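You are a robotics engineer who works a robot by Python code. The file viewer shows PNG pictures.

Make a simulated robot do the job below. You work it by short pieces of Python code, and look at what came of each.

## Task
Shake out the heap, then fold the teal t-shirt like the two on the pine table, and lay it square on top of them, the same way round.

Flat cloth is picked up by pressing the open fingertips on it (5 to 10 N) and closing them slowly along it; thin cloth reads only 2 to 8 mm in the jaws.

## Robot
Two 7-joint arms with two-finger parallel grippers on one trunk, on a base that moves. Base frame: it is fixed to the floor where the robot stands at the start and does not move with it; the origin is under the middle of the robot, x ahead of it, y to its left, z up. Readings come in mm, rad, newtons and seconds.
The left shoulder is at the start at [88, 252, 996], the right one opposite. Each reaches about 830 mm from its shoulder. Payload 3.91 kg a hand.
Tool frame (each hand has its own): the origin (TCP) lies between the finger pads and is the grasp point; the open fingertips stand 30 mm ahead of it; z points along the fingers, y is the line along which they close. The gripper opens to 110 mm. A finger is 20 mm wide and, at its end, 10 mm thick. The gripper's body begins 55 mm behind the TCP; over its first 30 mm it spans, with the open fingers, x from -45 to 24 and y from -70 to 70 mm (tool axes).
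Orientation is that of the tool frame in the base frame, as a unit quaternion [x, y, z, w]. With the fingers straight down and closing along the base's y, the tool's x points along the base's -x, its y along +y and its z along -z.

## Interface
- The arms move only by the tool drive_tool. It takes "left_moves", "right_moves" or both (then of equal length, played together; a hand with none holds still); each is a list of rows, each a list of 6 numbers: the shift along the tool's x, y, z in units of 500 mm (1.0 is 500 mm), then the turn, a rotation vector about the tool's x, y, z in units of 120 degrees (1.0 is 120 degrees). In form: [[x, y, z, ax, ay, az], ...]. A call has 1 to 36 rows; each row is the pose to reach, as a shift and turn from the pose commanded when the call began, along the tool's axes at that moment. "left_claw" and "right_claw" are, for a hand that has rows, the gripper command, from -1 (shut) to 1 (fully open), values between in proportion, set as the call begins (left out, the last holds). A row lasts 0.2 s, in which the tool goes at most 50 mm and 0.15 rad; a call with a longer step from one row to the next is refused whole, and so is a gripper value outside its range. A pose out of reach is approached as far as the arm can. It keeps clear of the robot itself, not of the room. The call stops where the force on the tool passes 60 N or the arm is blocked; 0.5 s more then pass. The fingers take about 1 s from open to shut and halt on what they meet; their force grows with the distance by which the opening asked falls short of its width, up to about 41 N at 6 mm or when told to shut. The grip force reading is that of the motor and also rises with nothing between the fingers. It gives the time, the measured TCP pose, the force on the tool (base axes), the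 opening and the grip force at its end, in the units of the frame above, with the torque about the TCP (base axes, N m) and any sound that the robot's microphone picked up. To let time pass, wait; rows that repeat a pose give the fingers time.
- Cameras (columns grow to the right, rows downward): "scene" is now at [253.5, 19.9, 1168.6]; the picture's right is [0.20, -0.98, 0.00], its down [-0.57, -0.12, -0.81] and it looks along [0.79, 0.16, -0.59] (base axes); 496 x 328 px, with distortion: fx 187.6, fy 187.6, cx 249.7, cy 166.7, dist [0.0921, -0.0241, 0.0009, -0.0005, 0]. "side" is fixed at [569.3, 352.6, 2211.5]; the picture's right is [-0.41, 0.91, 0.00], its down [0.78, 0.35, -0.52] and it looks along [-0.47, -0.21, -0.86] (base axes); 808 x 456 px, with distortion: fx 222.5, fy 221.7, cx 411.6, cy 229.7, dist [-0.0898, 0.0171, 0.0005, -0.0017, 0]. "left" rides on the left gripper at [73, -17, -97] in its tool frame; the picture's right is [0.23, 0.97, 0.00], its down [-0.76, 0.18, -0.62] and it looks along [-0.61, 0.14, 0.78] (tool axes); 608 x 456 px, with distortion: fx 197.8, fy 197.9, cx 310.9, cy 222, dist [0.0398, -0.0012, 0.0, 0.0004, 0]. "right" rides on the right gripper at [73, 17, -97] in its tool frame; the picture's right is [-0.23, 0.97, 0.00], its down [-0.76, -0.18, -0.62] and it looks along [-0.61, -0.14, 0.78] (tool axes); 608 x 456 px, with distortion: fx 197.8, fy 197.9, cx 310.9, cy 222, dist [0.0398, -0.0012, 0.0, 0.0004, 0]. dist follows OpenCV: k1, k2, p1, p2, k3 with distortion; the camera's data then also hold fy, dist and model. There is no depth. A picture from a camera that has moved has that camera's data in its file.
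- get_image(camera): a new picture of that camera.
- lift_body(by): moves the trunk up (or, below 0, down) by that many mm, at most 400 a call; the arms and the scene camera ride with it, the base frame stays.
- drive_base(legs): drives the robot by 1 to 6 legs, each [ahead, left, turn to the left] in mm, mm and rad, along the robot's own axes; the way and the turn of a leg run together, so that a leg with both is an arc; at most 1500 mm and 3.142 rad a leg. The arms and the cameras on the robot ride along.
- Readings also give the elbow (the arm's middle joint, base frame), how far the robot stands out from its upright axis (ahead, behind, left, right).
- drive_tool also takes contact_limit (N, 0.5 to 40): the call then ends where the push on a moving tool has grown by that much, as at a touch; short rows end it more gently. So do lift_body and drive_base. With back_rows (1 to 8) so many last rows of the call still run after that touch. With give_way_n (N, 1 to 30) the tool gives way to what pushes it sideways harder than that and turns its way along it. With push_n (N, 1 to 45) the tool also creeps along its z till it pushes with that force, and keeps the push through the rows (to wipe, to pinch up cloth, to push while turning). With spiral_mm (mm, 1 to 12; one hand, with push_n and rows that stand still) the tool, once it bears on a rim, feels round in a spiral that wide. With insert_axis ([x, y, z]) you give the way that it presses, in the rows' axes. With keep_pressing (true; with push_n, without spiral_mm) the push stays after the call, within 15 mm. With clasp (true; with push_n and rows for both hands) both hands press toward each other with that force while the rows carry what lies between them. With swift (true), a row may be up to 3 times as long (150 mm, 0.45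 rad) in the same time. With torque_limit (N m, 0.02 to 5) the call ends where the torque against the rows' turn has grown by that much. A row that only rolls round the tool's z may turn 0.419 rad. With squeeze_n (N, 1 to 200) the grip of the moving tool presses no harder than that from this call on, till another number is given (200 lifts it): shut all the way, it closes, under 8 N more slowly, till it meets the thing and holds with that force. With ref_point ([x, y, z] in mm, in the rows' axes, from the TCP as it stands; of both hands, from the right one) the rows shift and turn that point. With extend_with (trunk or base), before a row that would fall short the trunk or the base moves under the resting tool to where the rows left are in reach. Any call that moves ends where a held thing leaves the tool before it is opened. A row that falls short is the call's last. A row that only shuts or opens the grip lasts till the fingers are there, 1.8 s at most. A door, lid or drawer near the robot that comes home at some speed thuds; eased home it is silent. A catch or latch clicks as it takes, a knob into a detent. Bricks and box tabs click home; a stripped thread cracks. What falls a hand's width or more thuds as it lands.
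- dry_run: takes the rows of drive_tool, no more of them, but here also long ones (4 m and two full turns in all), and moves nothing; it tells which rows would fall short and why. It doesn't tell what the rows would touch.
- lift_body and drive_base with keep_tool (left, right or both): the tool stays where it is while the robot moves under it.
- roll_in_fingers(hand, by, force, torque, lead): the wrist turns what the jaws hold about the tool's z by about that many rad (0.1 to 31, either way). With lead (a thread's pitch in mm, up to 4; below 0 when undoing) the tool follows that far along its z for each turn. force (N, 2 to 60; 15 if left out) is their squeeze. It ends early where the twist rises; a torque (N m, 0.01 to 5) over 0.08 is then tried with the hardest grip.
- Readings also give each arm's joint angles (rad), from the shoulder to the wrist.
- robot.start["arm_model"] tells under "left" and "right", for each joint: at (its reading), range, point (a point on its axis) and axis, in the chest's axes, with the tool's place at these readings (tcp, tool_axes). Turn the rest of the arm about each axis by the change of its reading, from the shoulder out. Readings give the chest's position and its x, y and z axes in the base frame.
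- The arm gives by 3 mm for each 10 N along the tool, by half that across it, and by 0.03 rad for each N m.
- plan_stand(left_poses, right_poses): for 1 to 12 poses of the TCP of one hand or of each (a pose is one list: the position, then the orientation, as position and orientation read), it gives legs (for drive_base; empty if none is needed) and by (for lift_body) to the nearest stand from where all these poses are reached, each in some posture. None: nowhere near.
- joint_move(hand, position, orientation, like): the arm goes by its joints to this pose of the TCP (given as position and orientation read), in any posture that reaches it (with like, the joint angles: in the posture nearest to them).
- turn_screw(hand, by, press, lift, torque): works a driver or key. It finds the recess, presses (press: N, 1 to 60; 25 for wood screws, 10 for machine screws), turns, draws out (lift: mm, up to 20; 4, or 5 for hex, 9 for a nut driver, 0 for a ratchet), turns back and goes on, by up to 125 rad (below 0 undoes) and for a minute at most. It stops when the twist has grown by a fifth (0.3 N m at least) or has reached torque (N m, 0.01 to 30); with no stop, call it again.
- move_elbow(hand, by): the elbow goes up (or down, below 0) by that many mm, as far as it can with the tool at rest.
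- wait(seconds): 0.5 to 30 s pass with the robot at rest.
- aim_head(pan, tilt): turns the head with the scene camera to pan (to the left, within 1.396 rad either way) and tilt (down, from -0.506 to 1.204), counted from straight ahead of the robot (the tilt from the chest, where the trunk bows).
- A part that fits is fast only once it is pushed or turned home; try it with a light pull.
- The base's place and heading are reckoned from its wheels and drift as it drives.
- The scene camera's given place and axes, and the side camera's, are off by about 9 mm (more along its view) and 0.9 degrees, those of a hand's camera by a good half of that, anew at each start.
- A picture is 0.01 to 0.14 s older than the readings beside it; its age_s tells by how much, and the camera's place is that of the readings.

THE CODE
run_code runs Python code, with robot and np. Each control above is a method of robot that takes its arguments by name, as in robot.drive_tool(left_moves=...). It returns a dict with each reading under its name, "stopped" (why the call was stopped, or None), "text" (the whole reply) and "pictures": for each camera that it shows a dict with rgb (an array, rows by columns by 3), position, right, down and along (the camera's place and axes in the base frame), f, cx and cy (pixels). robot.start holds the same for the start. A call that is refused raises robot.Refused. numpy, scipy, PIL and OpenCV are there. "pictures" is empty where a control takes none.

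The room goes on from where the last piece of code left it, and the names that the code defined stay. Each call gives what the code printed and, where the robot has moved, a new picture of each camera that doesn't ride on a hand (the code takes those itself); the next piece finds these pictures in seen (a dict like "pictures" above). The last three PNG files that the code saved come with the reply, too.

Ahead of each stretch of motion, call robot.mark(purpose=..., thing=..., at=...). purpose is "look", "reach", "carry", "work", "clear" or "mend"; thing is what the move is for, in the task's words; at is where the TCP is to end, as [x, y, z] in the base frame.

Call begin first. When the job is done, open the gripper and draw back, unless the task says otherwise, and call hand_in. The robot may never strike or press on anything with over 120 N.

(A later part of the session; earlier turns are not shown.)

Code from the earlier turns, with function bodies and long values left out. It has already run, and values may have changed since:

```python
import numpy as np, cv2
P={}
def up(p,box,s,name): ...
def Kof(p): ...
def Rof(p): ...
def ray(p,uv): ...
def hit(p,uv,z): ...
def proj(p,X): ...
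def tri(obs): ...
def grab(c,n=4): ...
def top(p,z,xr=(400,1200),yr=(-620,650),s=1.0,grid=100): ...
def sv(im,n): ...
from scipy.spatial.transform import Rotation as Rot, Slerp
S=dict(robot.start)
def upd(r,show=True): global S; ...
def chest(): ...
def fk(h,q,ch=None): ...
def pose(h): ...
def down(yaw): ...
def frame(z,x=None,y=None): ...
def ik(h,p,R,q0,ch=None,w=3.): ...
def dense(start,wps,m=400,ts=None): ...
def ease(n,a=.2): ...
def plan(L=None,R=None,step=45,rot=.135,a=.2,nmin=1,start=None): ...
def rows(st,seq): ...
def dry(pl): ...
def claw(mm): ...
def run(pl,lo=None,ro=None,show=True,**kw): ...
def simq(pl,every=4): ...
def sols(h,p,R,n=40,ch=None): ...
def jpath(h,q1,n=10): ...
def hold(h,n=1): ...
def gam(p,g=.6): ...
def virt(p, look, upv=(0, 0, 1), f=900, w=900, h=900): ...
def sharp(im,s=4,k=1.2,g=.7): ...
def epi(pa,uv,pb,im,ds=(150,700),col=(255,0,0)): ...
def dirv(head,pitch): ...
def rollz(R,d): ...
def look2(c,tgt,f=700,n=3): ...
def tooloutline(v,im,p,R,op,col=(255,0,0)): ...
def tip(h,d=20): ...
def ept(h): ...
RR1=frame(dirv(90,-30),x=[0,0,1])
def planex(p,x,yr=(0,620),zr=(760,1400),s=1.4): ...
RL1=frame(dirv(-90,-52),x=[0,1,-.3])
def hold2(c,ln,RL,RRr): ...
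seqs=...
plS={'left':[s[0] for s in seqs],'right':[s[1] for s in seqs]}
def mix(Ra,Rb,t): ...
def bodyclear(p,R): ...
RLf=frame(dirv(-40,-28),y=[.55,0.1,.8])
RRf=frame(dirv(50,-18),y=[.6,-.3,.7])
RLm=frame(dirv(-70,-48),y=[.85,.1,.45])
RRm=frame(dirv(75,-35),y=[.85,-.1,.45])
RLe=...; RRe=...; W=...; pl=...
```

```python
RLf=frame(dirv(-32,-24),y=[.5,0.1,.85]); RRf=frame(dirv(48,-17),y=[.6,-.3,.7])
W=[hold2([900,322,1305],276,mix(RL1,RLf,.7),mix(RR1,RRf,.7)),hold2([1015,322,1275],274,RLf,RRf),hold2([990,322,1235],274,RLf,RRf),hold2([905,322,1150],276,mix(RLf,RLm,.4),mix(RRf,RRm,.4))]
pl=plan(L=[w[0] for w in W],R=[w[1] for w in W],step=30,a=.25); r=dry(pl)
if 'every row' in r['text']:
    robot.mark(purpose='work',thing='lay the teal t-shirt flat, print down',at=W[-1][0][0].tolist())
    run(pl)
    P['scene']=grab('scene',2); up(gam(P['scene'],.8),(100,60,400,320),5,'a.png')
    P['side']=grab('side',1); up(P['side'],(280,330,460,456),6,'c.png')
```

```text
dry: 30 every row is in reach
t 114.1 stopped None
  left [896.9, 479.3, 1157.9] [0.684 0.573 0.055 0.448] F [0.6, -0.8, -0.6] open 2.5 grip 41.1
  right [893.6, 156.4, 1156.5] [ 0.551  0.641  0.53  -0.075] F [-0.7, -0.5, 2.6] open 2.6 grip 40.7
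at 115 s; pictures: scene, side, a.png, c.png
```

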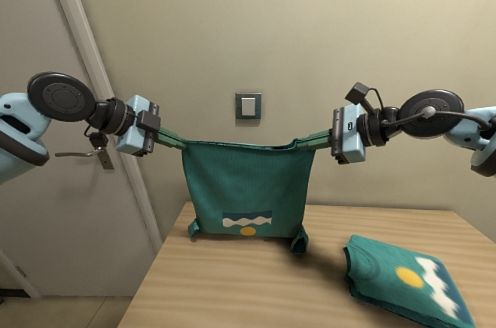

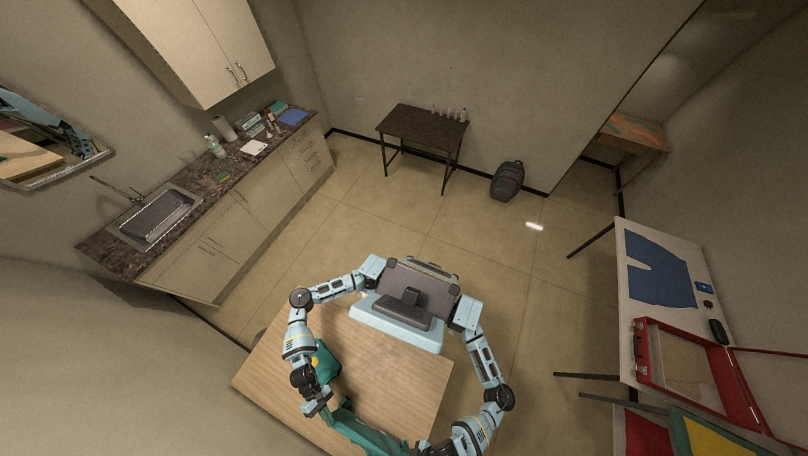

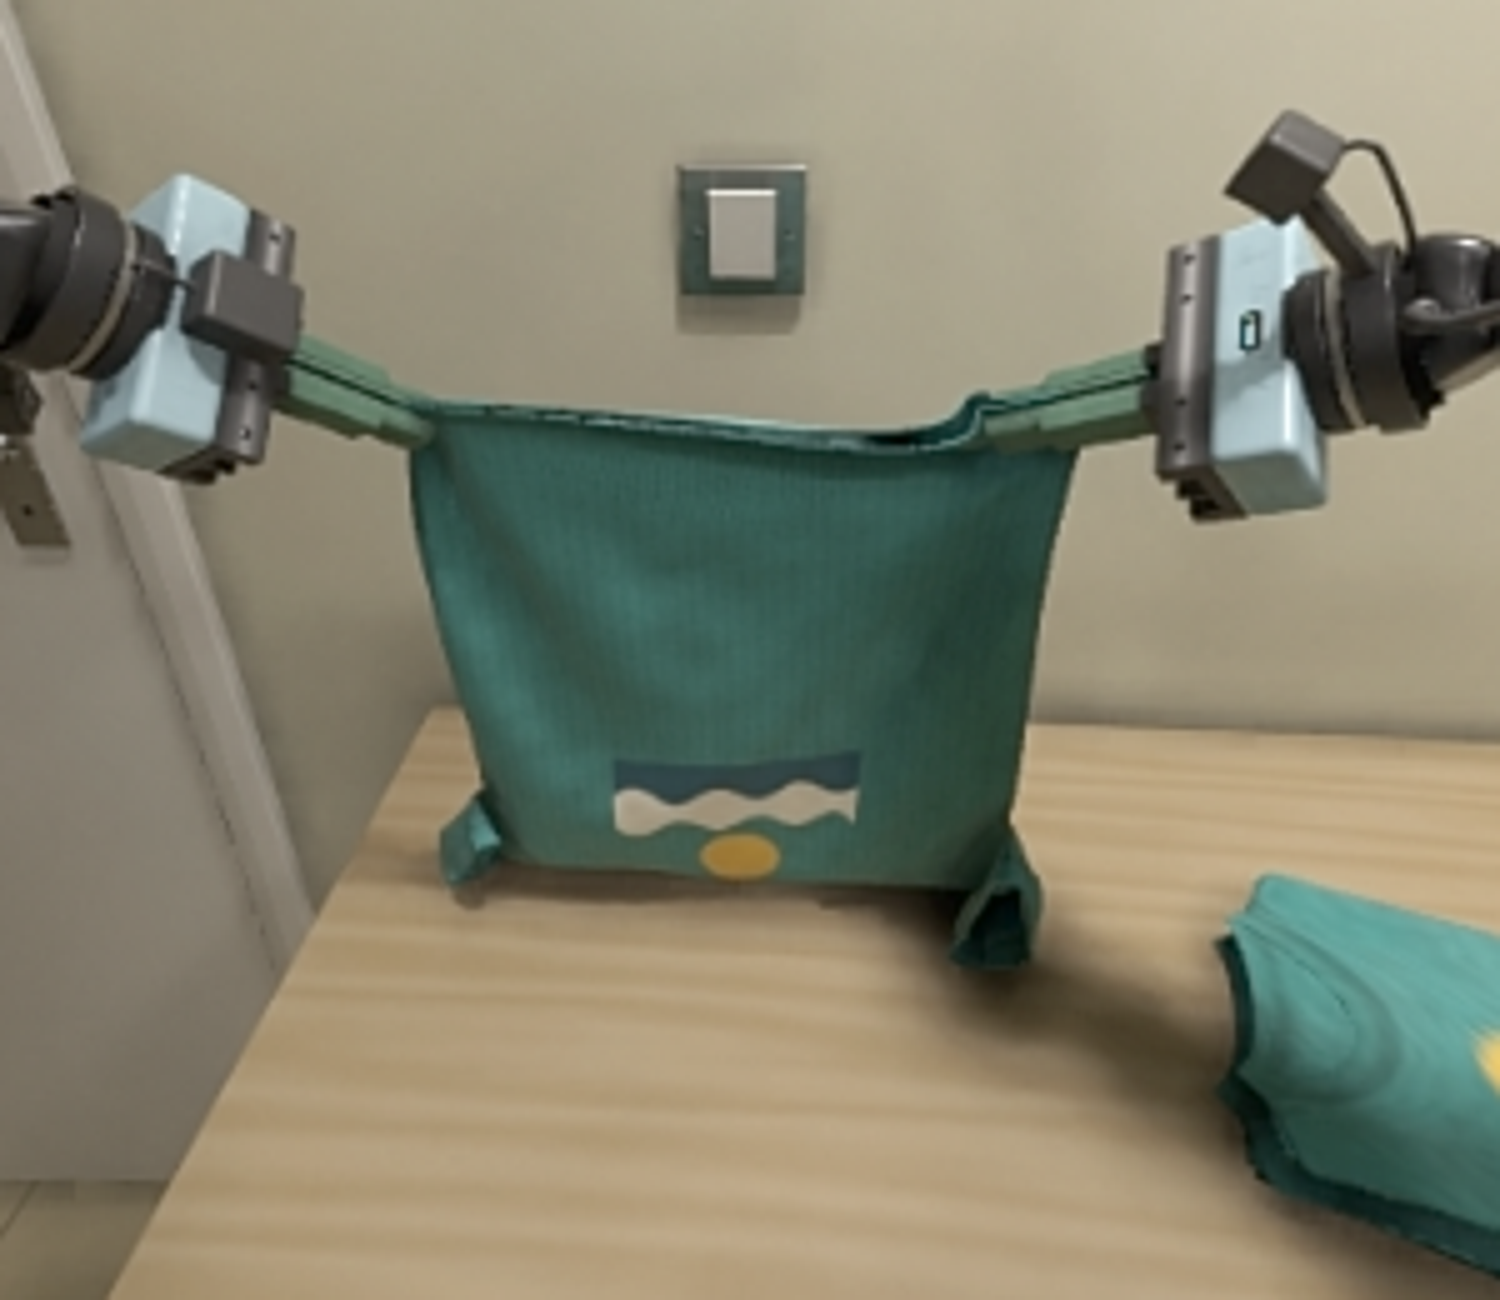

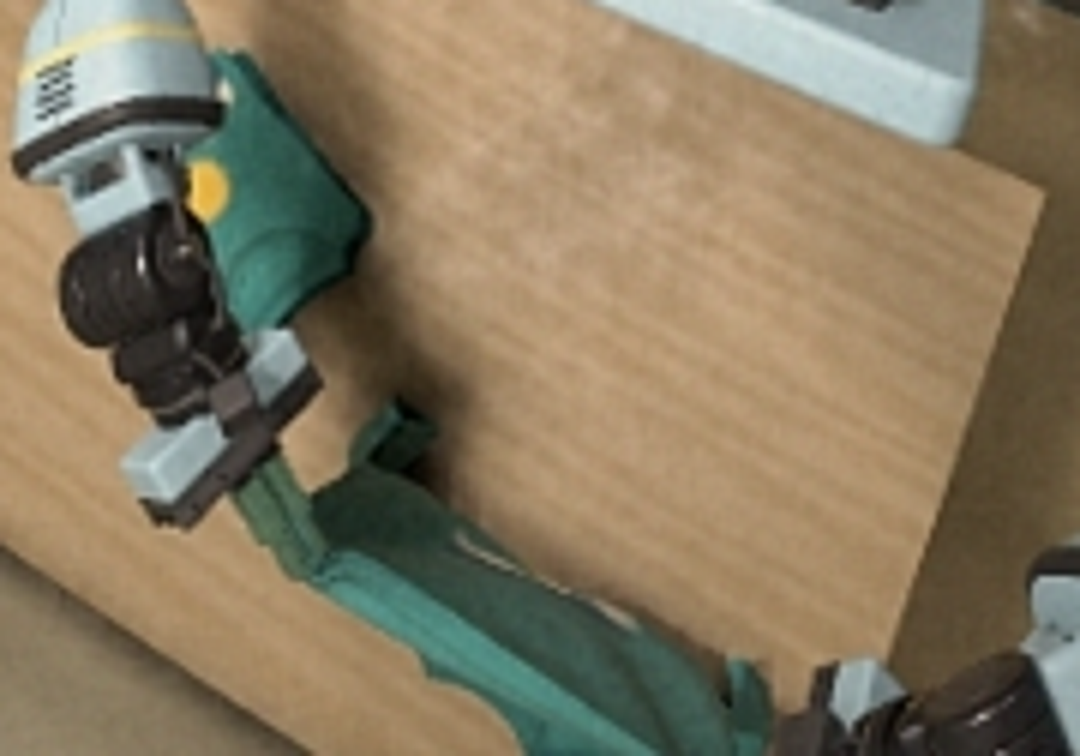

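```python
RLe=frame(dirv(-88,-54),y=[.9,.2,.35]); RRe=frame(dirv(88,-48),y=[.9,-.2,.35])
W=[hold2([770,322,1032],279,RLm,RRm),hold2([610,322,872],281,mix(RLm,RLe,.8),mix(RRm,RRe,.8)),hold2([530,322,803],281,RLe,RRe)]
pl=plan(L=[w[0] for w in W],R=[w[1] for w in W],step=30,a=.2); r=dry(pl); print(bodyclear(*W[-1][0]),bodyclear(*W[-1][1]))
if 'every row' in r['text']:
    robot.mark(purpose='work',thing='lay the teal t-shirt flat, print down',at=W[-1][0][0].tolist())
    run(pl)
    upd(robot.aim_head(pan=0.05,tilt=1.05),False)
    P['scene']=grab('scene',3); P['side']=grab('side',3)
    sv(sharp(top(P['scene'],770,(420,1100),(-60,660),s=1.5,grid=50),3,.5,.85),'a.png')
    print(S['left_joint angles'],S['right_joint angles'])
```

```text
dry: 22 every row is in reach
(834.0, 783.0) (825.0, 790.0)
t 119.4 stopped None
  left [530.6, 481.4, 813.4] [ 0.686  0.657 -0.206  0.234] F [1.2, -0.7, 1.8] open 2.5 grip 40.5
  right [531.3, 154.6, 820.1] [ 0.63   0.689  0.273 -0.232] F [-0.6, -0.2, 2.4] open 2.6 grip 41.2
[1.34, 1.428, -1.475, 2.459, 1.384, -0.717, -0.714] [1.92, 1.021, -2.126, 2.48, -2.243, 0.508, -0.033]
at 121 s; pictures: scene, side, a.png
```

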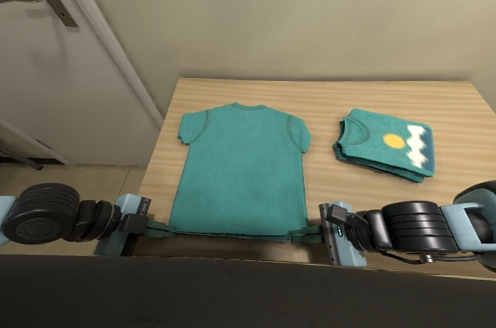

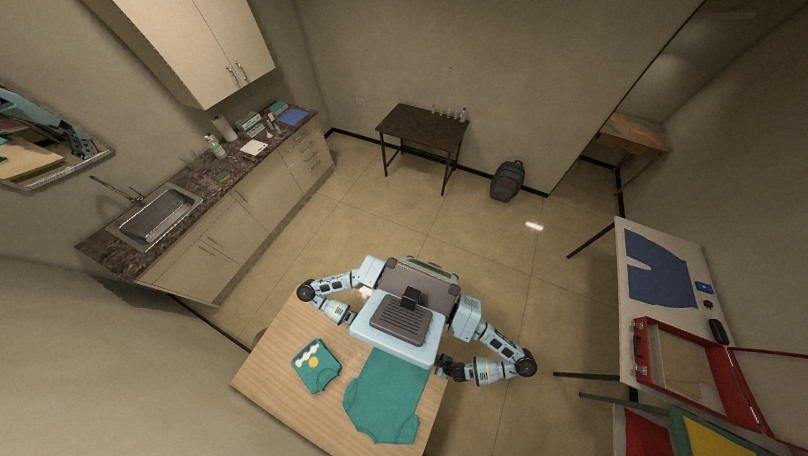

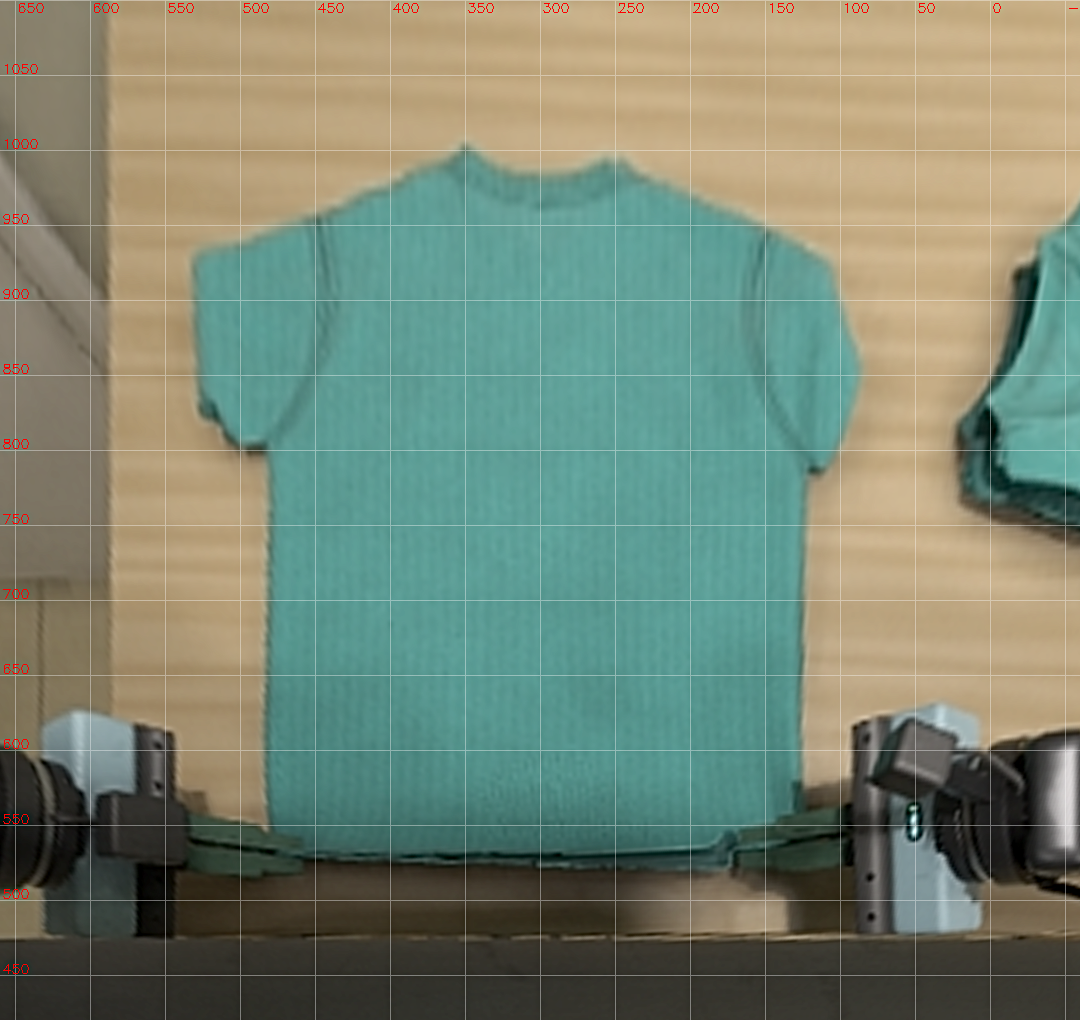

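```python
P['left']=grab('left',2); P['right']=grab('right',2)
im=np.hstack([gam(P['left'],.8)['rgb'][:330],gam(P['right'],.8)['rgb'][:330]]); sv(cv2.resize(im,None,fx=1.5,fy=1.5,interpolation=cv2.INTER_CUBIC),'a.png')
sv(sharp(top(P['side'],775,(420,1100),(-60,660),s=1.5,grid=50),6,.5,.85),'b.png')
print(S['left_ft_torque'],S['right_ft_torque'])
```

```text
[-0.05, -0.03, -0.02] [-0.1, -0.09, -0.06]
at 121 s; pictures: a.png, b.png
```

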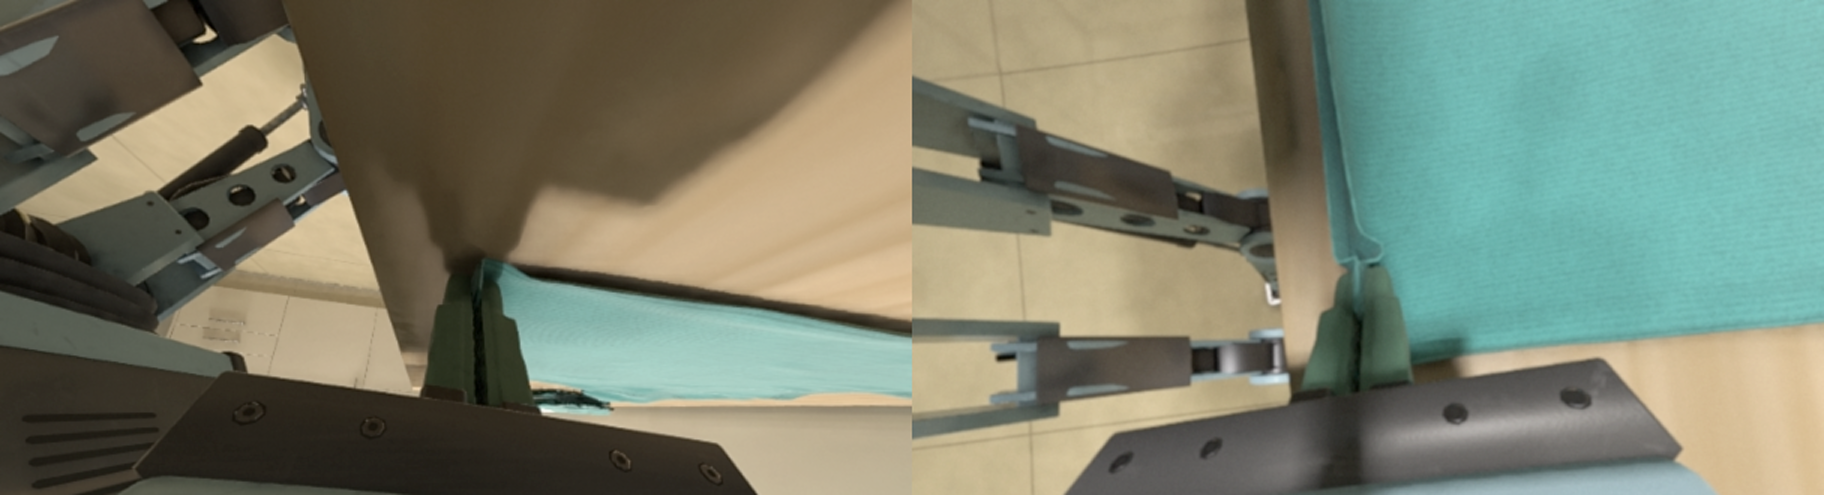

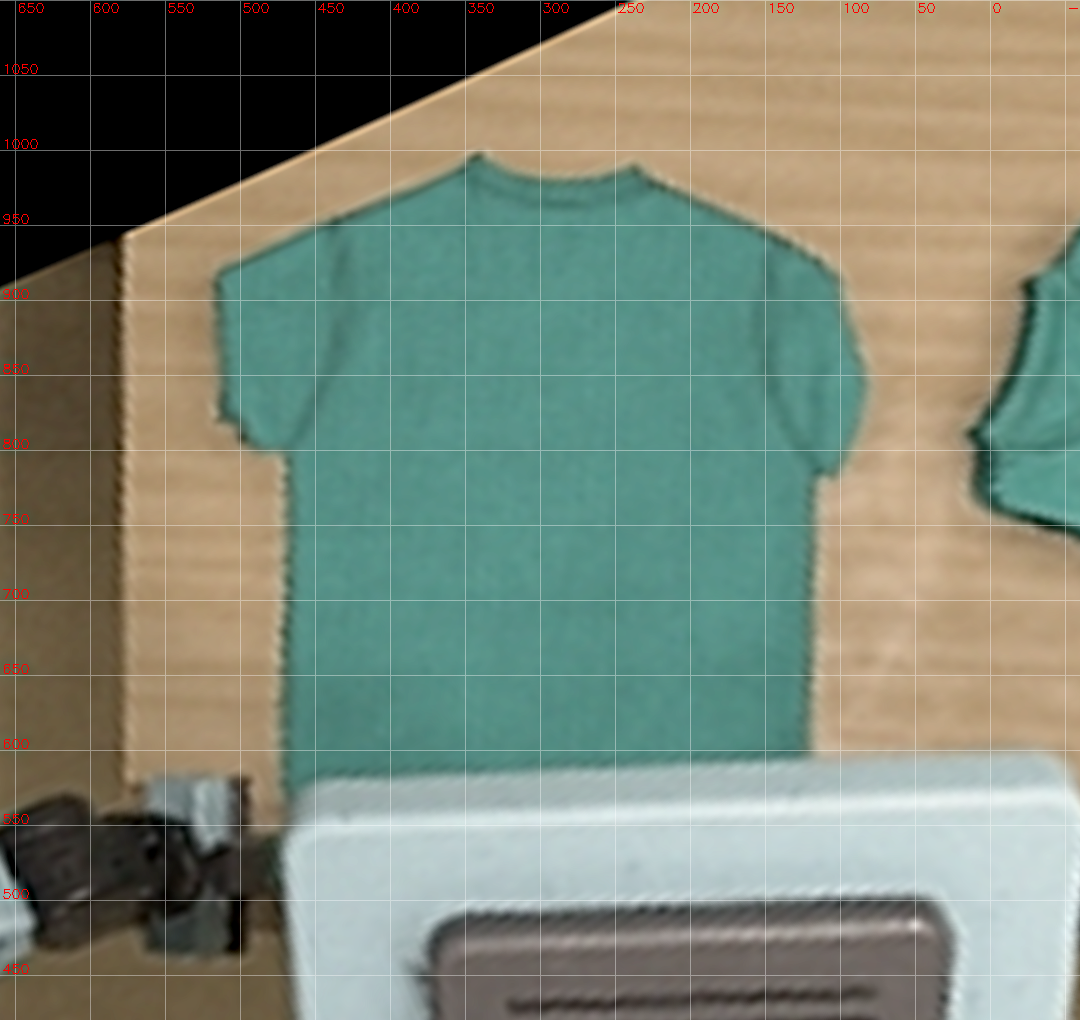

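```python
pL,RLc=pose('left'); pR,RRc=pose('right')
Lw=[(pL+[-2,6,6],RLc),(pL+[-4,45,28],RLc),(pL+[30,75,90],mix(RLc,down(-60),.4))]
Rw=[(pR+[-2,-6,4],RRc),(pR+[-4,-50,25],RRc),(pR+[25,-75,90],mix(RRc,down(-60),.4))]
pl=plan(L=Lw,R=Rw,step=25,a=.4); r=dry(pl)
pl={h:[(s[0][0],s[0][1])]*1+s for h,s in pl.items()}
if 'every row' in r['text']:
    robot.mark(purpose='clear',thing='hem of the teal t-shirt',at=Lw[-1][0].tolist())
    run(pl,lo=28,ro=28)
    P['scene']=grab('scene',4); P['side']=grab('side',3); Pflat=dict(P)
    sv(sharp(top(P['scene'],783,(420,1100),(-60,660),s=1.5,grid=50),3,.5,.85),'a.png')
```

```text
dry: 9 right hand would fall short: row 3, 4, 5, 6, 7, 8, 9 (row 3: joint 4 at its end (1 is at the shoulder); short by 10.0 mm and 0.0 rad; the last pose is in reach with the trunk moved by 50.0 mm; with extend_with the robot looks for a place from which the rows are in reach)
at 121 s; pictures: scene, side
```

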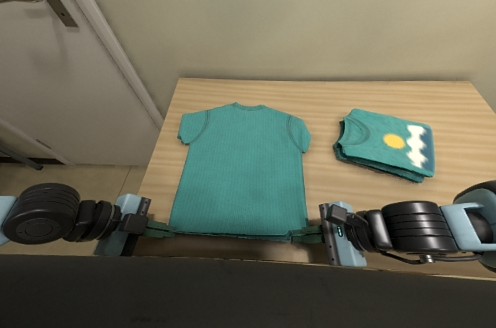

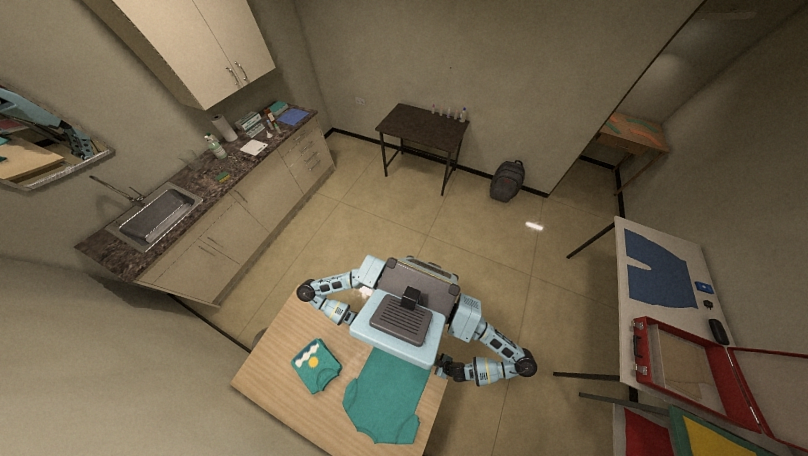

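```python
RRo=Rot.from_euler('z',8,degrees=True)*RRc
Lw=[(pL+[-2,6,6],RLc),(pL+[-2,45,24],RLc),(pL+[50,75,70],mix(RLc,down(-60),.3))]
Rw=[(pR+[0,-6,1],RRc),(pR+[0,-52,10],RRo),(pR+[60,-85,55],mix(RRo,down(-80),.3))]
pl=plan(L=Lw,R=Rw,step=25,a=.4); r=dry(pl)
pl={h:[(s[0][0],s[0][1])]*1+s for h,s in pl.items()}
if 'every row' in r['text']:
    robot.mark(purpose='clear',thing='hem of the teal t-shirt',at=Lw[-1][0].tolist())
    run(pl,lo=28,ro=28)
    P['scene']=grab('scene',4); P['side']=grab('side',3); Pflat=dict(P)
    sv(sharp(top(P['scene'],783,(420,1100),(-60,660),s=1.5,grid=50),3,.5,.85),'a.png')
```

```text
dry: 9 every row is in reach
t 123.2 stopped None
  left [581.0, 556.7, 883.0] [ 0.641  0.736 -0.145  0.163] F [0.1, 0.2, -0.2] open 28.5 grip 0.1
  right [591.4, 69.3, 875.0] [ 0.609  0.751  0.18  -0.179] F [-0.7, -0.6, 1.6] open 27.6 grip 0.1
at 123 s; pictures: scene, side, a.png
```

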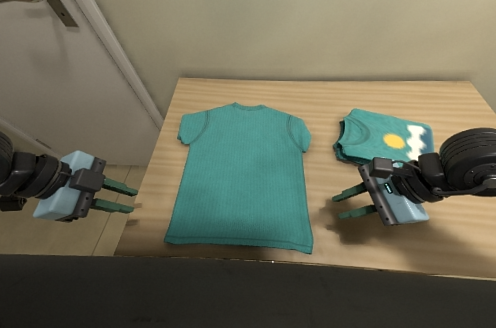

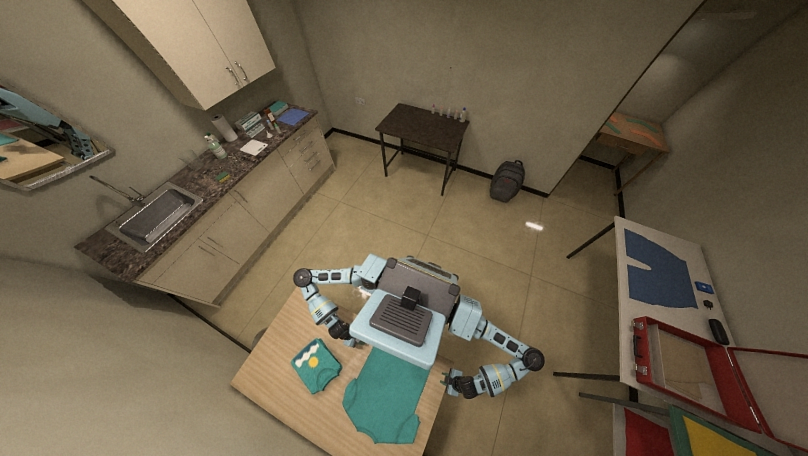

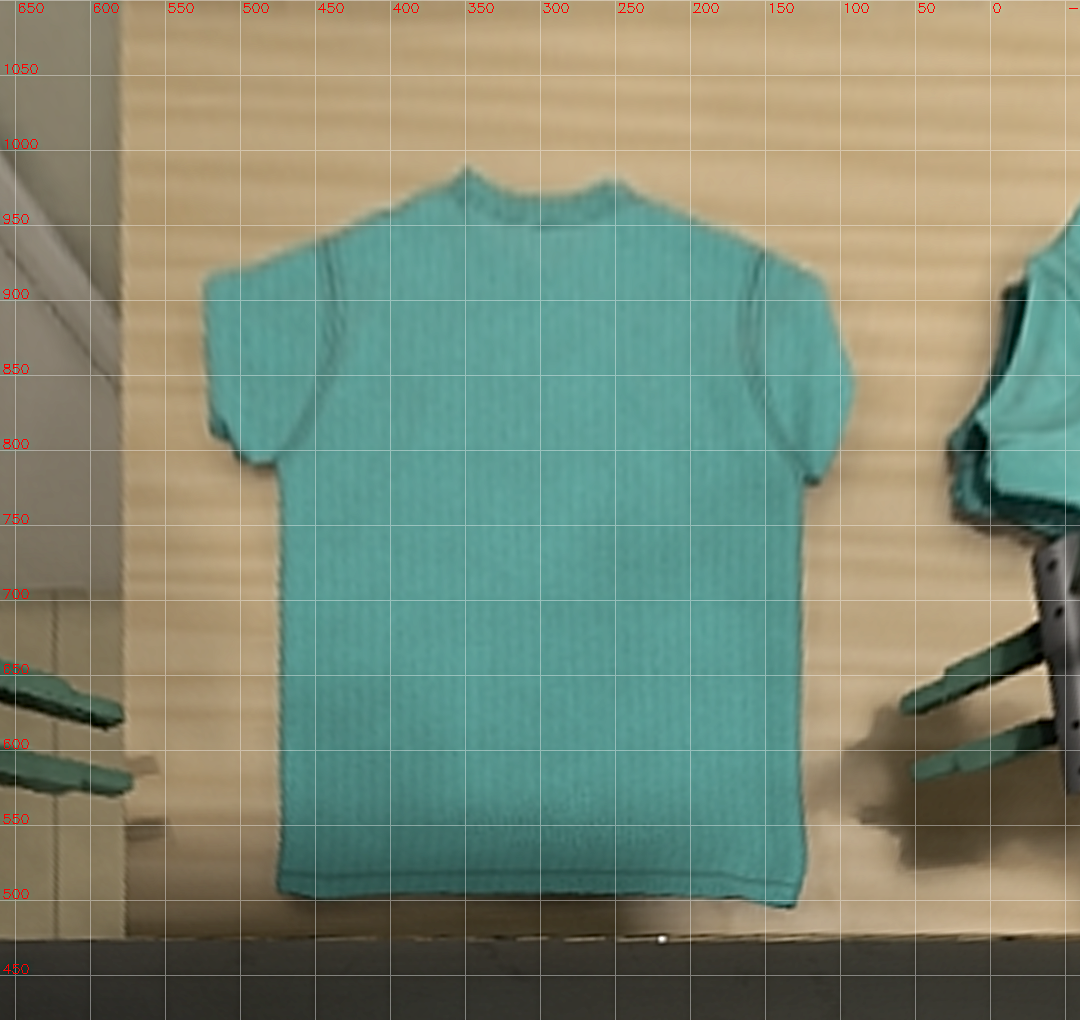

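```python
def tl(yaw=0,fwd=0,side=0):
    # tool down with this yaw, tips leaned forward (+x) and to the left (+y), degrees
    return Rot.from_euler('y',-fwd,degrees=True)*Rot.from_euler('x',side,degrees=True)*down(yaw)
def attip(t,R): return (np.array(t,float)-R.apply([0,0,30]),R)
Lw=[attip([720,560,880],tl(-40,5,-15)),attip([850,530,860],tl(0,12,-10)),attip([865,525,783],tl(0,12,-10)),attip([865,400,900],tl(0,12,0)),attip([865,290,800],tl(0,12,15))]
Rw=[attip([570,250,850],tl(-50,0,10)),attip([540,455,835],tl(0,0,0)),attip([530,475,783],tl(0,0,0)),attip([530,400,855],tl(0,0,0)),attip([530,330,795],tl(0,0,15))]
pl=plan(L=Lw,R=Rw); dry(pl); simq(pl,4)
```

```text
dry: 36 right hand would fall short: row 20, 21, 22, 23, 24, 25 (row 20: the arm would meet the robot's body; short by 14.0 mm and 0.087 rad; another posture of the arm reaches the last pose; with extend_with the robot looks for a place from which the rows are in reach)
left 0 [582. 557. 883.] [ 1.5   1.54 -1.26  2.4   1.65 -1.06 -0.65] err 0.0 elbow [ 354.  849. 1108.]
left 4 [616. 562. 893.] [ 1.55  1.46 -1.22  2.31  1.64 -1.14 -0.47] err 0.0 elbow [ 377.  845. 1098.]
left 8 [684. 567. 907.] [ 1.64  1.27 -1.2   2.11  1.6  -1.32 -0.11] err 0.0 elbow [ 434.  827. 1080.]
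left 12 [751. 564. 908.] [ 1.71  1.1  -1.21  1.89  1.53 -1.4   0.2 ] err 0.0 elbow [ 485.  800. 1069.]
left 16 [812. 547. 901.] [ 1.74  0.93 -1.23  1.69  1.43 -1.4   0.47] err 0.0 elbow [ 530.  767. 1059.]
left 20 [853. 533. 855.] [ 1.7   0.8  -1.27  1.51  1.33 -1.32  0.65] err 0.0 elbow [ 556.  735. 1039.]
left 24 [859. 479. 871.] [ 1.77  0.66 -1.31  1.51  1.24 -1.42  0.81] err 0.0 elbow [ 587.  698. 1046.]
left 28 [859. 367. 921.] [ 1.91  0.34 -1.38  1.39  1.19 -1.63  1.02] err 0.0 elbow [ 637.  600. 1078.]
left 32 [859. 298. 853.] [ 1.86  0.06 -1.51  1.11  1.08 -1.62  1.08] err 0.0 elbow [ 643.  507. 1055.]
left 35 [859. 282. 828.] [ 1.83 -0.02 -1.55  1.    1.05 -1.6   1.07] err 0.0 elbow [ 639.  480. 1045.]
right 0 [591.  71. 875.] [ 2.2   1.18 -2.03  2.37 -1.48  0.87 -0.73] err 0.0 elbow [ 466. -285. 1128.]
right 4 [587. 111. 877.] [ 2.21  1.   -2.01  2.39 -1.59  0.89 -0.58] err 0.0 elbow [ 516. -253. 1137.]
right 8 [576. 198. 879.] [ 2.23  0.57 -1.96  2.34 -1.7   1.   -0.37] err 0.0 elbow [ 608. -143. 1159.]
right 12 [564. 297. 879.] [ 2.23  0.15 -1.89  2.13 -1.62  1.11 -0.5 ] err 0.0 elbow [ 645.  -10. 1168.]
right 16 [551. 403. 873.] [ 2.19 -0.2  -1.83  1.77 -1.51  1.21 -0.91] err 0.0 elbow [ 634.  108. 1154.]
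right 20 [535. 467. 842.] [ 1.86 -0.39 -1.7   1.49 -1.75  1.51 -1.24] err 0.2 elbow [ 605.  167. 1057.]
right 24 [530. 448. 849.] [ 1.62 -0.33 -1.51  1.59 -2.    1.77 -1.28] err 0.0 elbow [591. 149. 990.]
right 28 [530. 379. 880.] [ 1.62 -0.11 -1.43  1.92 -1.96  1.82 -1.2 ] err 0.0 elbow [613.  80. 984.]
right 32 [530. 333. 839.] [ 1.51  0.13 -1.48  2.13 -2.11  1.65 -1.25] err 0.0 elbow [602.  -0. 949.]
right 35 [530. 322. 824.] [ 1.48  0.19 -1.49  2.16 -2.16  1.59 -1.28] err 0.0 elbow [595. -21. 940.]
at 123 s; pictures: scene, side
```

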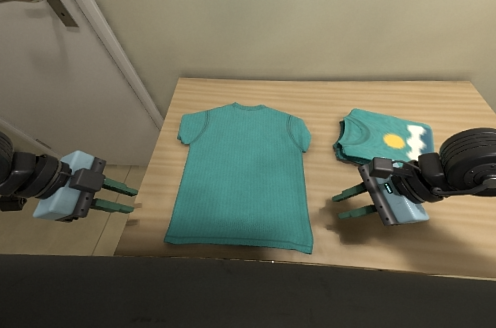

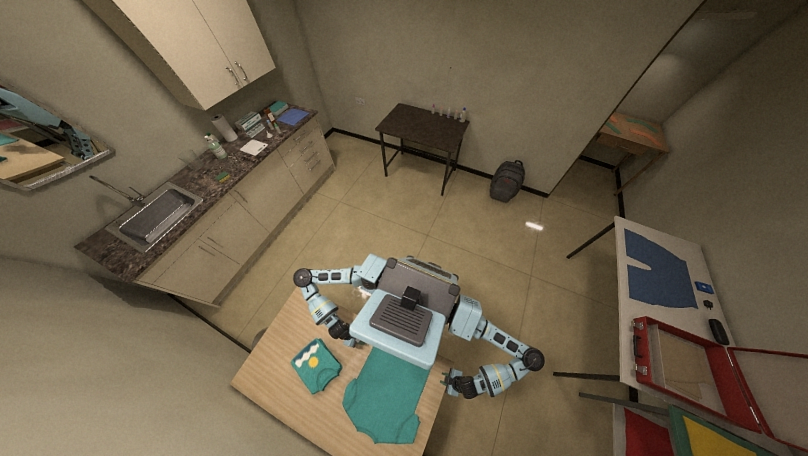

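```python
Rw=[attip([720,70,875],tl(-45,5,22)),attip([865,80,860],tl(0,8,12))]
Lw=[attip([575,350,860],tl(-40,0,-12)),attip([535,140,840],tl(0,0,0))]
full=plan(L=Lw+[attip([528,125,783],tl(0,0,5)),attip([528,200,855],tl(0,0,0)),attip([528,275,795],tl(0,0,-15))],R=Rw+[attip([860,90,783],tl(0,8,12)),attip([860,200,900],tl(0,12,0)),attip([860,315,800],tl(0,12,-15))]); dry(full)
pl=plan(L=Lw,R=Rw); r=dry(pl)
if 'every row' in r['text']:
    robot.mark(purpose='reach',thing='right sleeve and hem corner of the teal t-shirt',at=Rw[-1][0].tolist())
    run(pl,lo=50,ro=60)
    P['left']=grab('left',3); P['right']=grab('right',6)
    sv(np.hstack([sharp(top(P['right'],783,(740,1000),(0,260),s=3,grid=20),5,.7,.9),sharp(top(P['left'],783,(440,700),(0,260),s=3,grid=20),3,.5,.8)]),'a.png')
    up(P['right'],(100,30,500,300),4,'b.png')
```

```text
dry: 36 every row is in reach
dry: 15 every row is in reach
t 126.5 stopped None
  left [533.3, 139.2, 870.6] [ 0.002  1.    -0.001  0.   ] F [-0.2, 0.1, 0.3] open 50.5 grip 0.0
  right [860.9, 74.7, 888.9] [-0.009  0.992  0.103  0.071] F [-0.5, 0.1, 0.7] open 59.6 grip 0.0
at 127 s; pictures: scene, side, a.png, b.png
```

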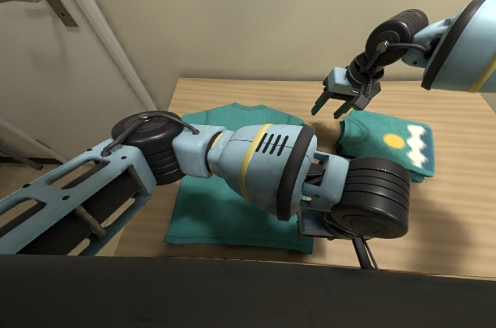

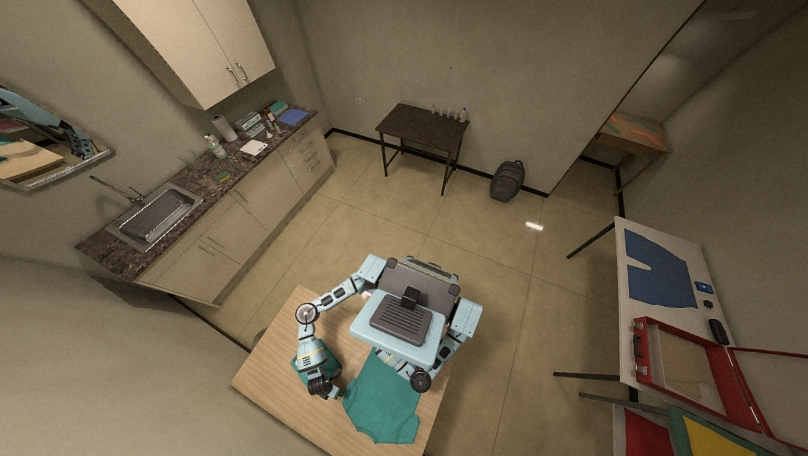

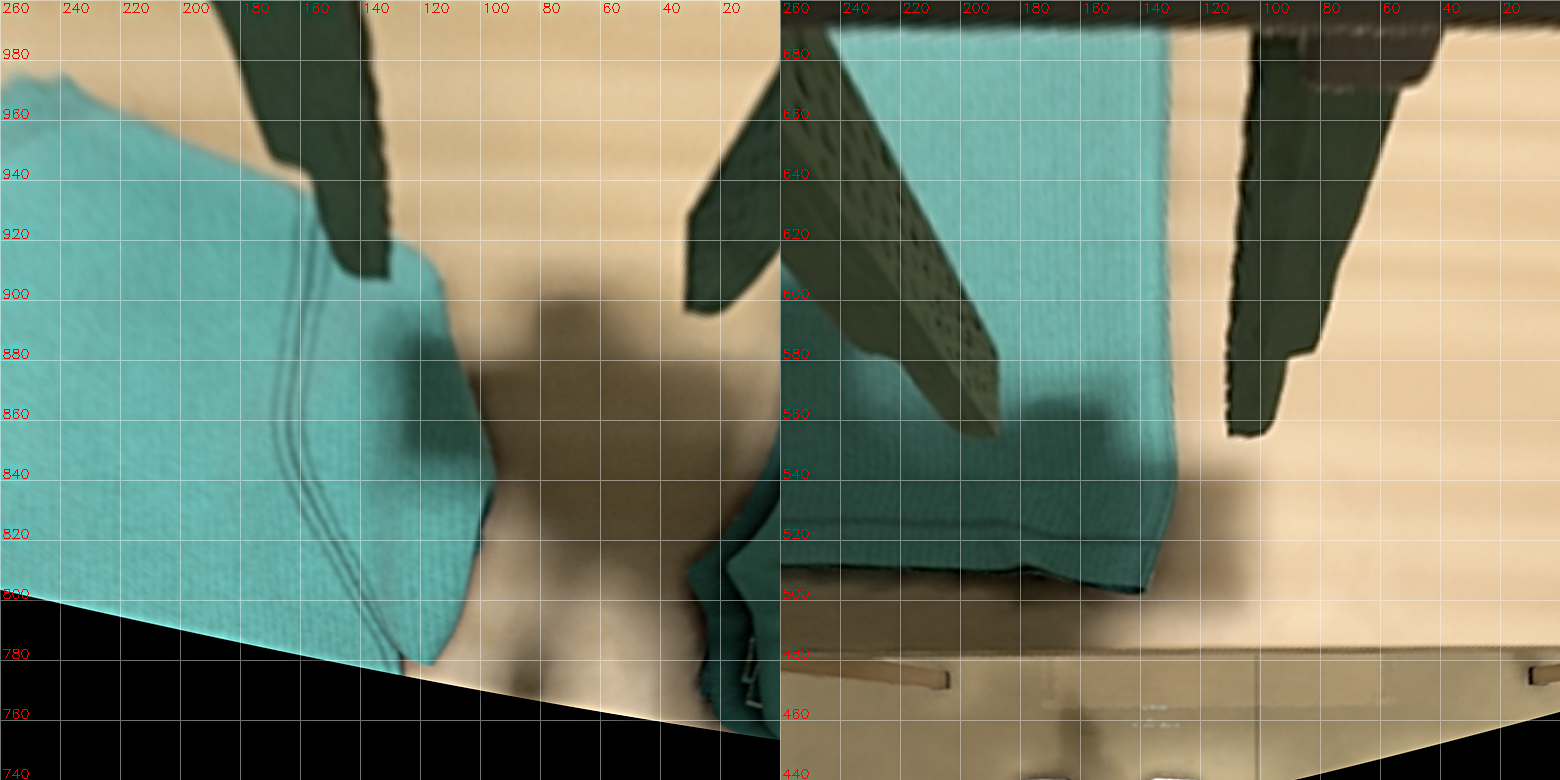

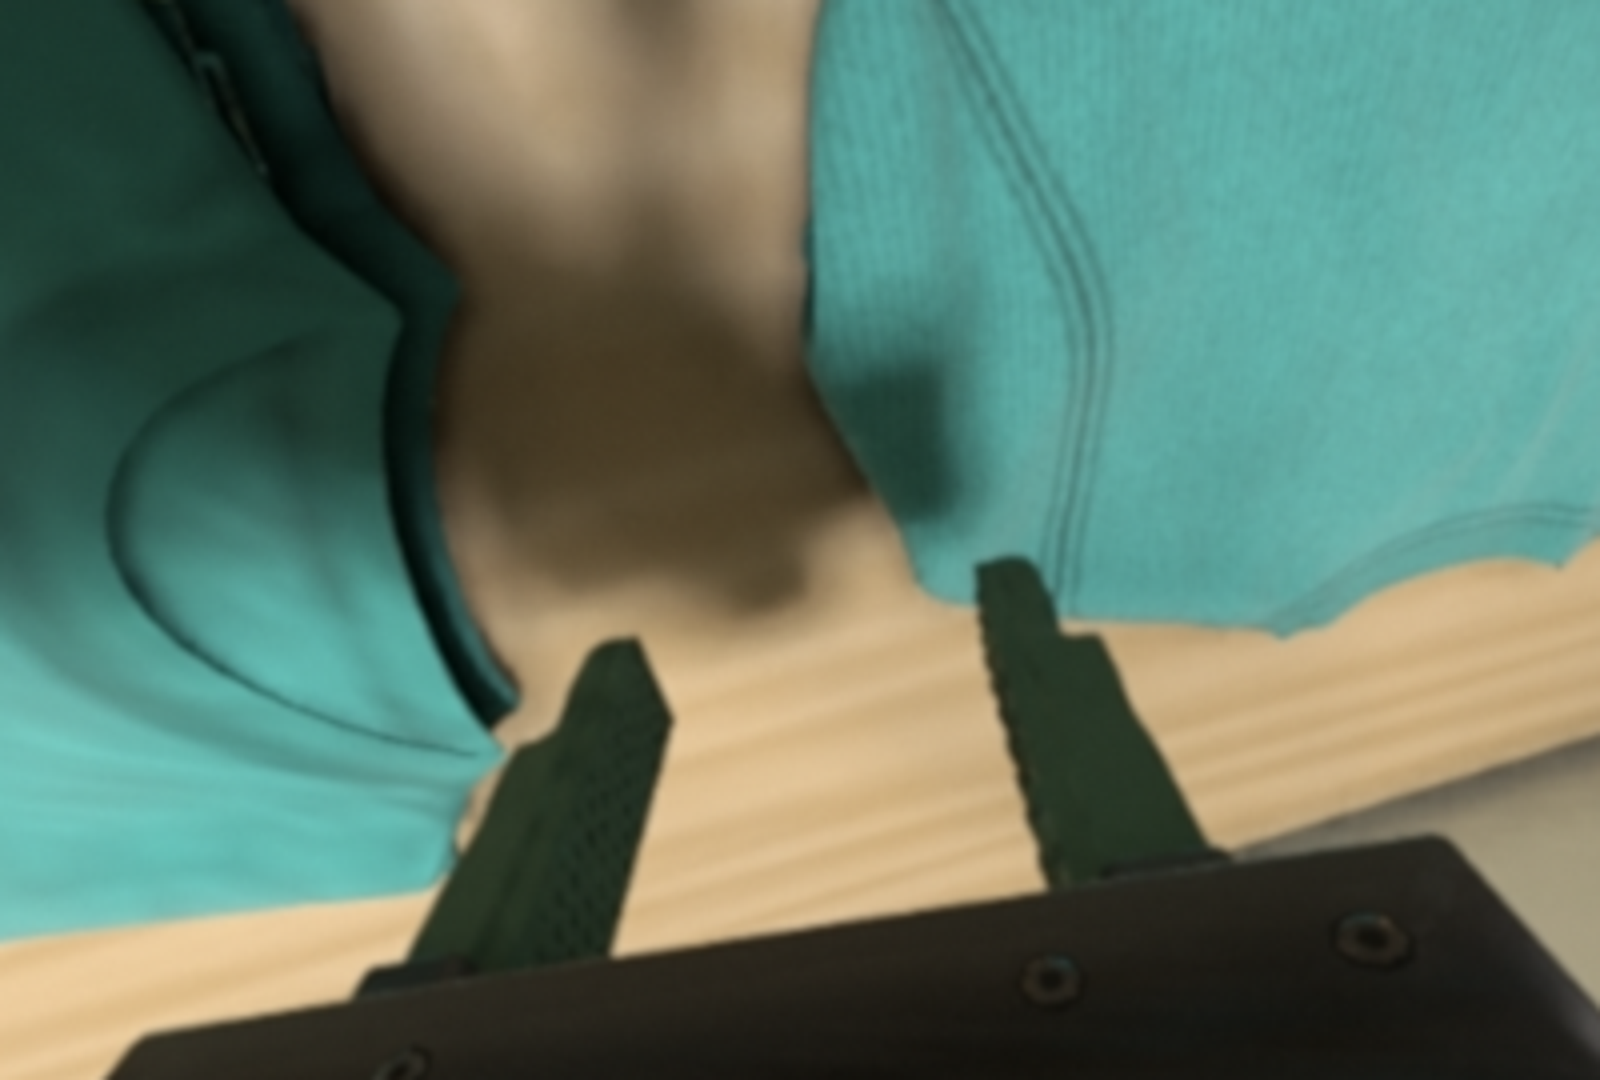

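```python
Rw=[attip([868,107,792],tl(0,0,6))]; Lw=[attip([525,139,791],tl(0,0,3))]
robot.mark(purpose='reach',thing='right sleeve and hem corner of the teal t-shirt',at=Rw[-1][0].tolist())
run(plan(L=[attip([527,139,815],tl(0,0,3))]+Lw,R=[attip([868,104,822],tl(0,0,6))]+Rw,step=25,a=.4),lo=42,ro=42)
Z=[[0]*6]
r=upd(robot.drive_tool(left_moves=Z*7,right_moves=Z*7,push_n=6)); print(r['text'][:300])
def jaws(name='a.png',hs=('left','right'),s=4):
    ims=[]
    for h in hs:
        P[h]=grab(h,3); im=P[h]['rgb'][90:270,200:420]; im=cv2.resize(im,None,fx=s,fy=s,interpolation=cv2.INTER_CUBIC); ims.append(sharp(im,4,.6,.7))
    sv(np.hstack(ims),name)
jaws(); print(tip('left',30),tip('right',30))
```

```text
t 128.0 stopped None
  left [525.0, 138.3, 821.3] [ 0.001  1.     0.025 -0.001] F [0.2, 0.2, 0.4] open 41.5 grip 0.1
  right [867.2, 103.5, 822.4] [0.002 0.998 0.056 0.   ] F [-0.4, 0.3, 0.4] open 41.6 grip 0.1
t 129.6 stopped None
  left [525.0, 138.2, 812.3] [0.001 1.    0.023 0.001] F [0.8, -1.2, 6.6] open 41.5 grip 0.2
  right [867.4, 105.3, 809.4] [0.003 0.998 0.055 0.001] F [-0.5, -0.5, 7.1] open 41.6 grip 0.3
time: 129.6
left_position: [525.0, 138.2, 812.3]
left_orientation: [0.001, 1.0, 0.023, 0.001]
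left_wrist_force: [0.8, -1.2, 6.6]
left_mean force: [0.16, -0.38, 1.94]
left_ft_torque: [-0.02, -0.07, 0.03]
left_opening: 41.5
left_grip_force: 0.2
left_joint angles: [1.653, -0.185, -1.646, 1.752, 1.192, 
[525.06134742 139.57920764 782.33178312] [867.46984712 108.59638783 779.58173465]
at 130 s; pictures: scene, side, a.png
```

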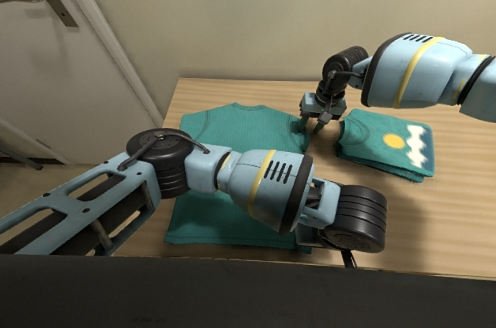

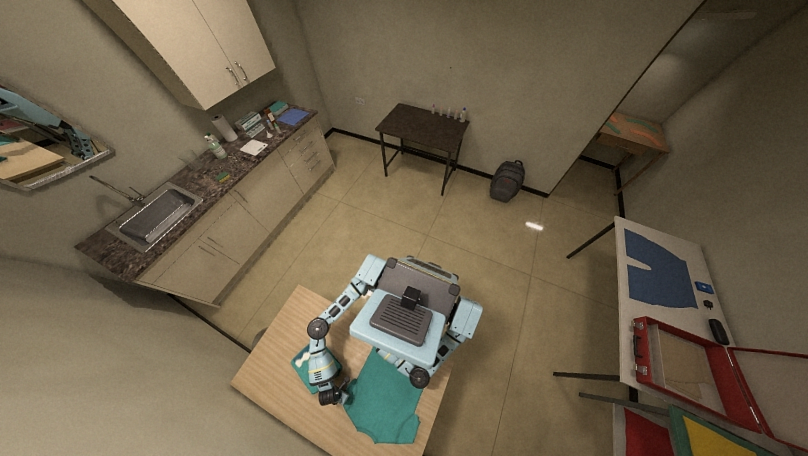

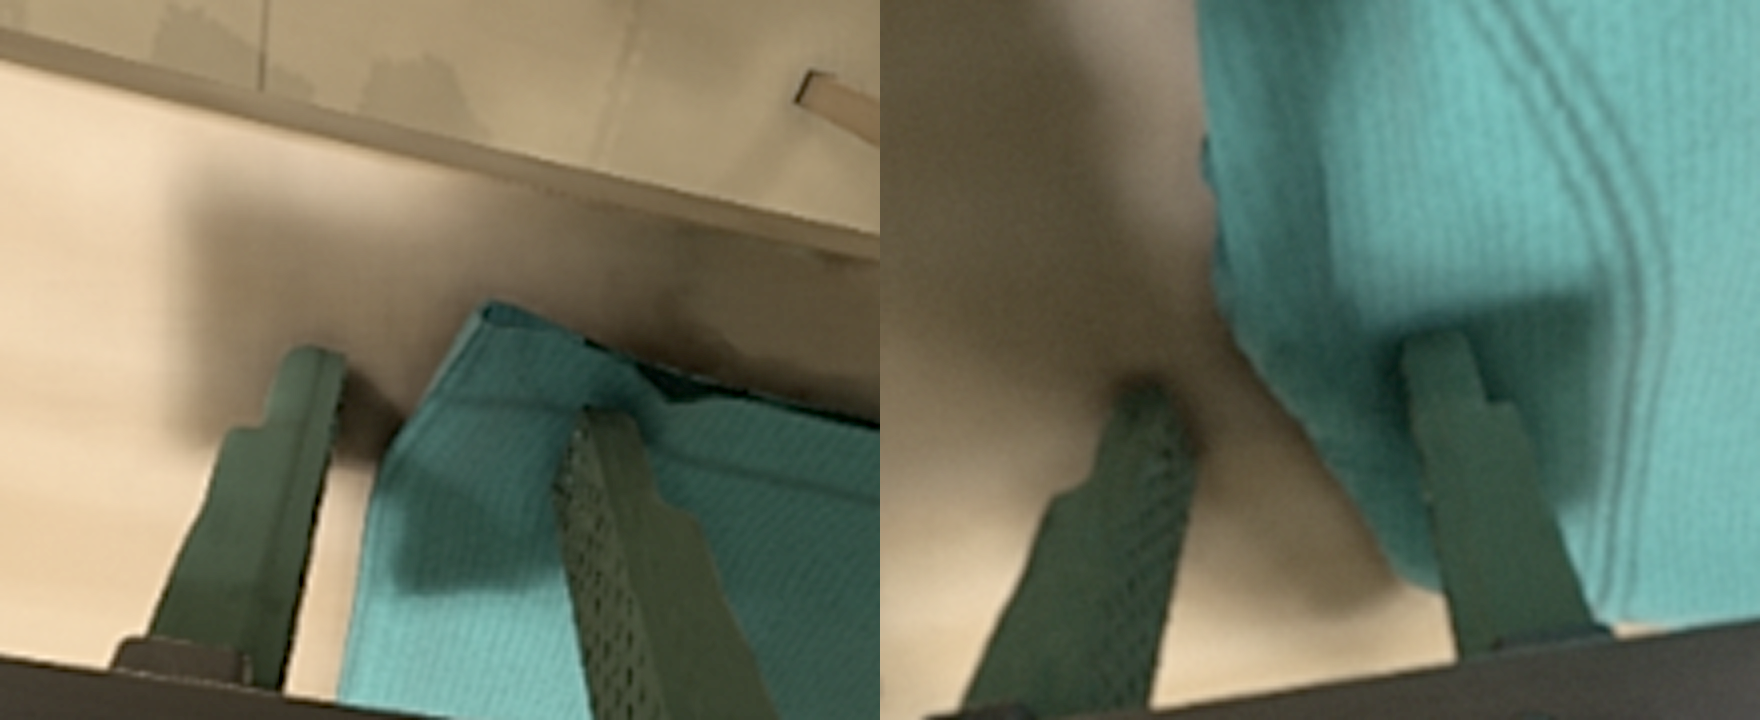

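```python
def relrow(h,d):
    return np.r_[pose(h)[1].inv().apply(d)/500,0,0,0].tolist()
def pinch(dirs,ops=(30,18,0),push=5,start=42):
    prev=start
    for op in ops:
        s=(prev-max(op,5))/2; kw={}
        for h,d in dirs.items():
            row=relrow(h,np.array(d,float)*s); kw[h+'_moves']=[row]; kw[h+'_claw']=claw(op)
        r=robot.drive_tool(push_n=push,**kw); upd(r,op==ops[-1] or r['stopped']); prev=op
        if r['stopped']: break
robot.mark(purpose='work',thing='pinch the right sleeve and hem corner of the teal t-shirt',at=(pose('right')[0]+[0,18,0]).tolist())
pinch({'left':(0,1,0),'right':(0,1,0)})
jaws()
```

```text
t 132.4 stopped None
  left [524.8, 156.2, 813.0] [-0.003  1.     0.025  0.001] F [0.0, -1.6, 5.2] open 2.8 grip 39.8
  right [867.2, 124.7, 809.1] [-0.001  0.998  0.057 -0.002] F [-0.3, 1.2, 4.3] open 2.3 grip 27.8
at 132 s; pictures: scene, side, a.png
```

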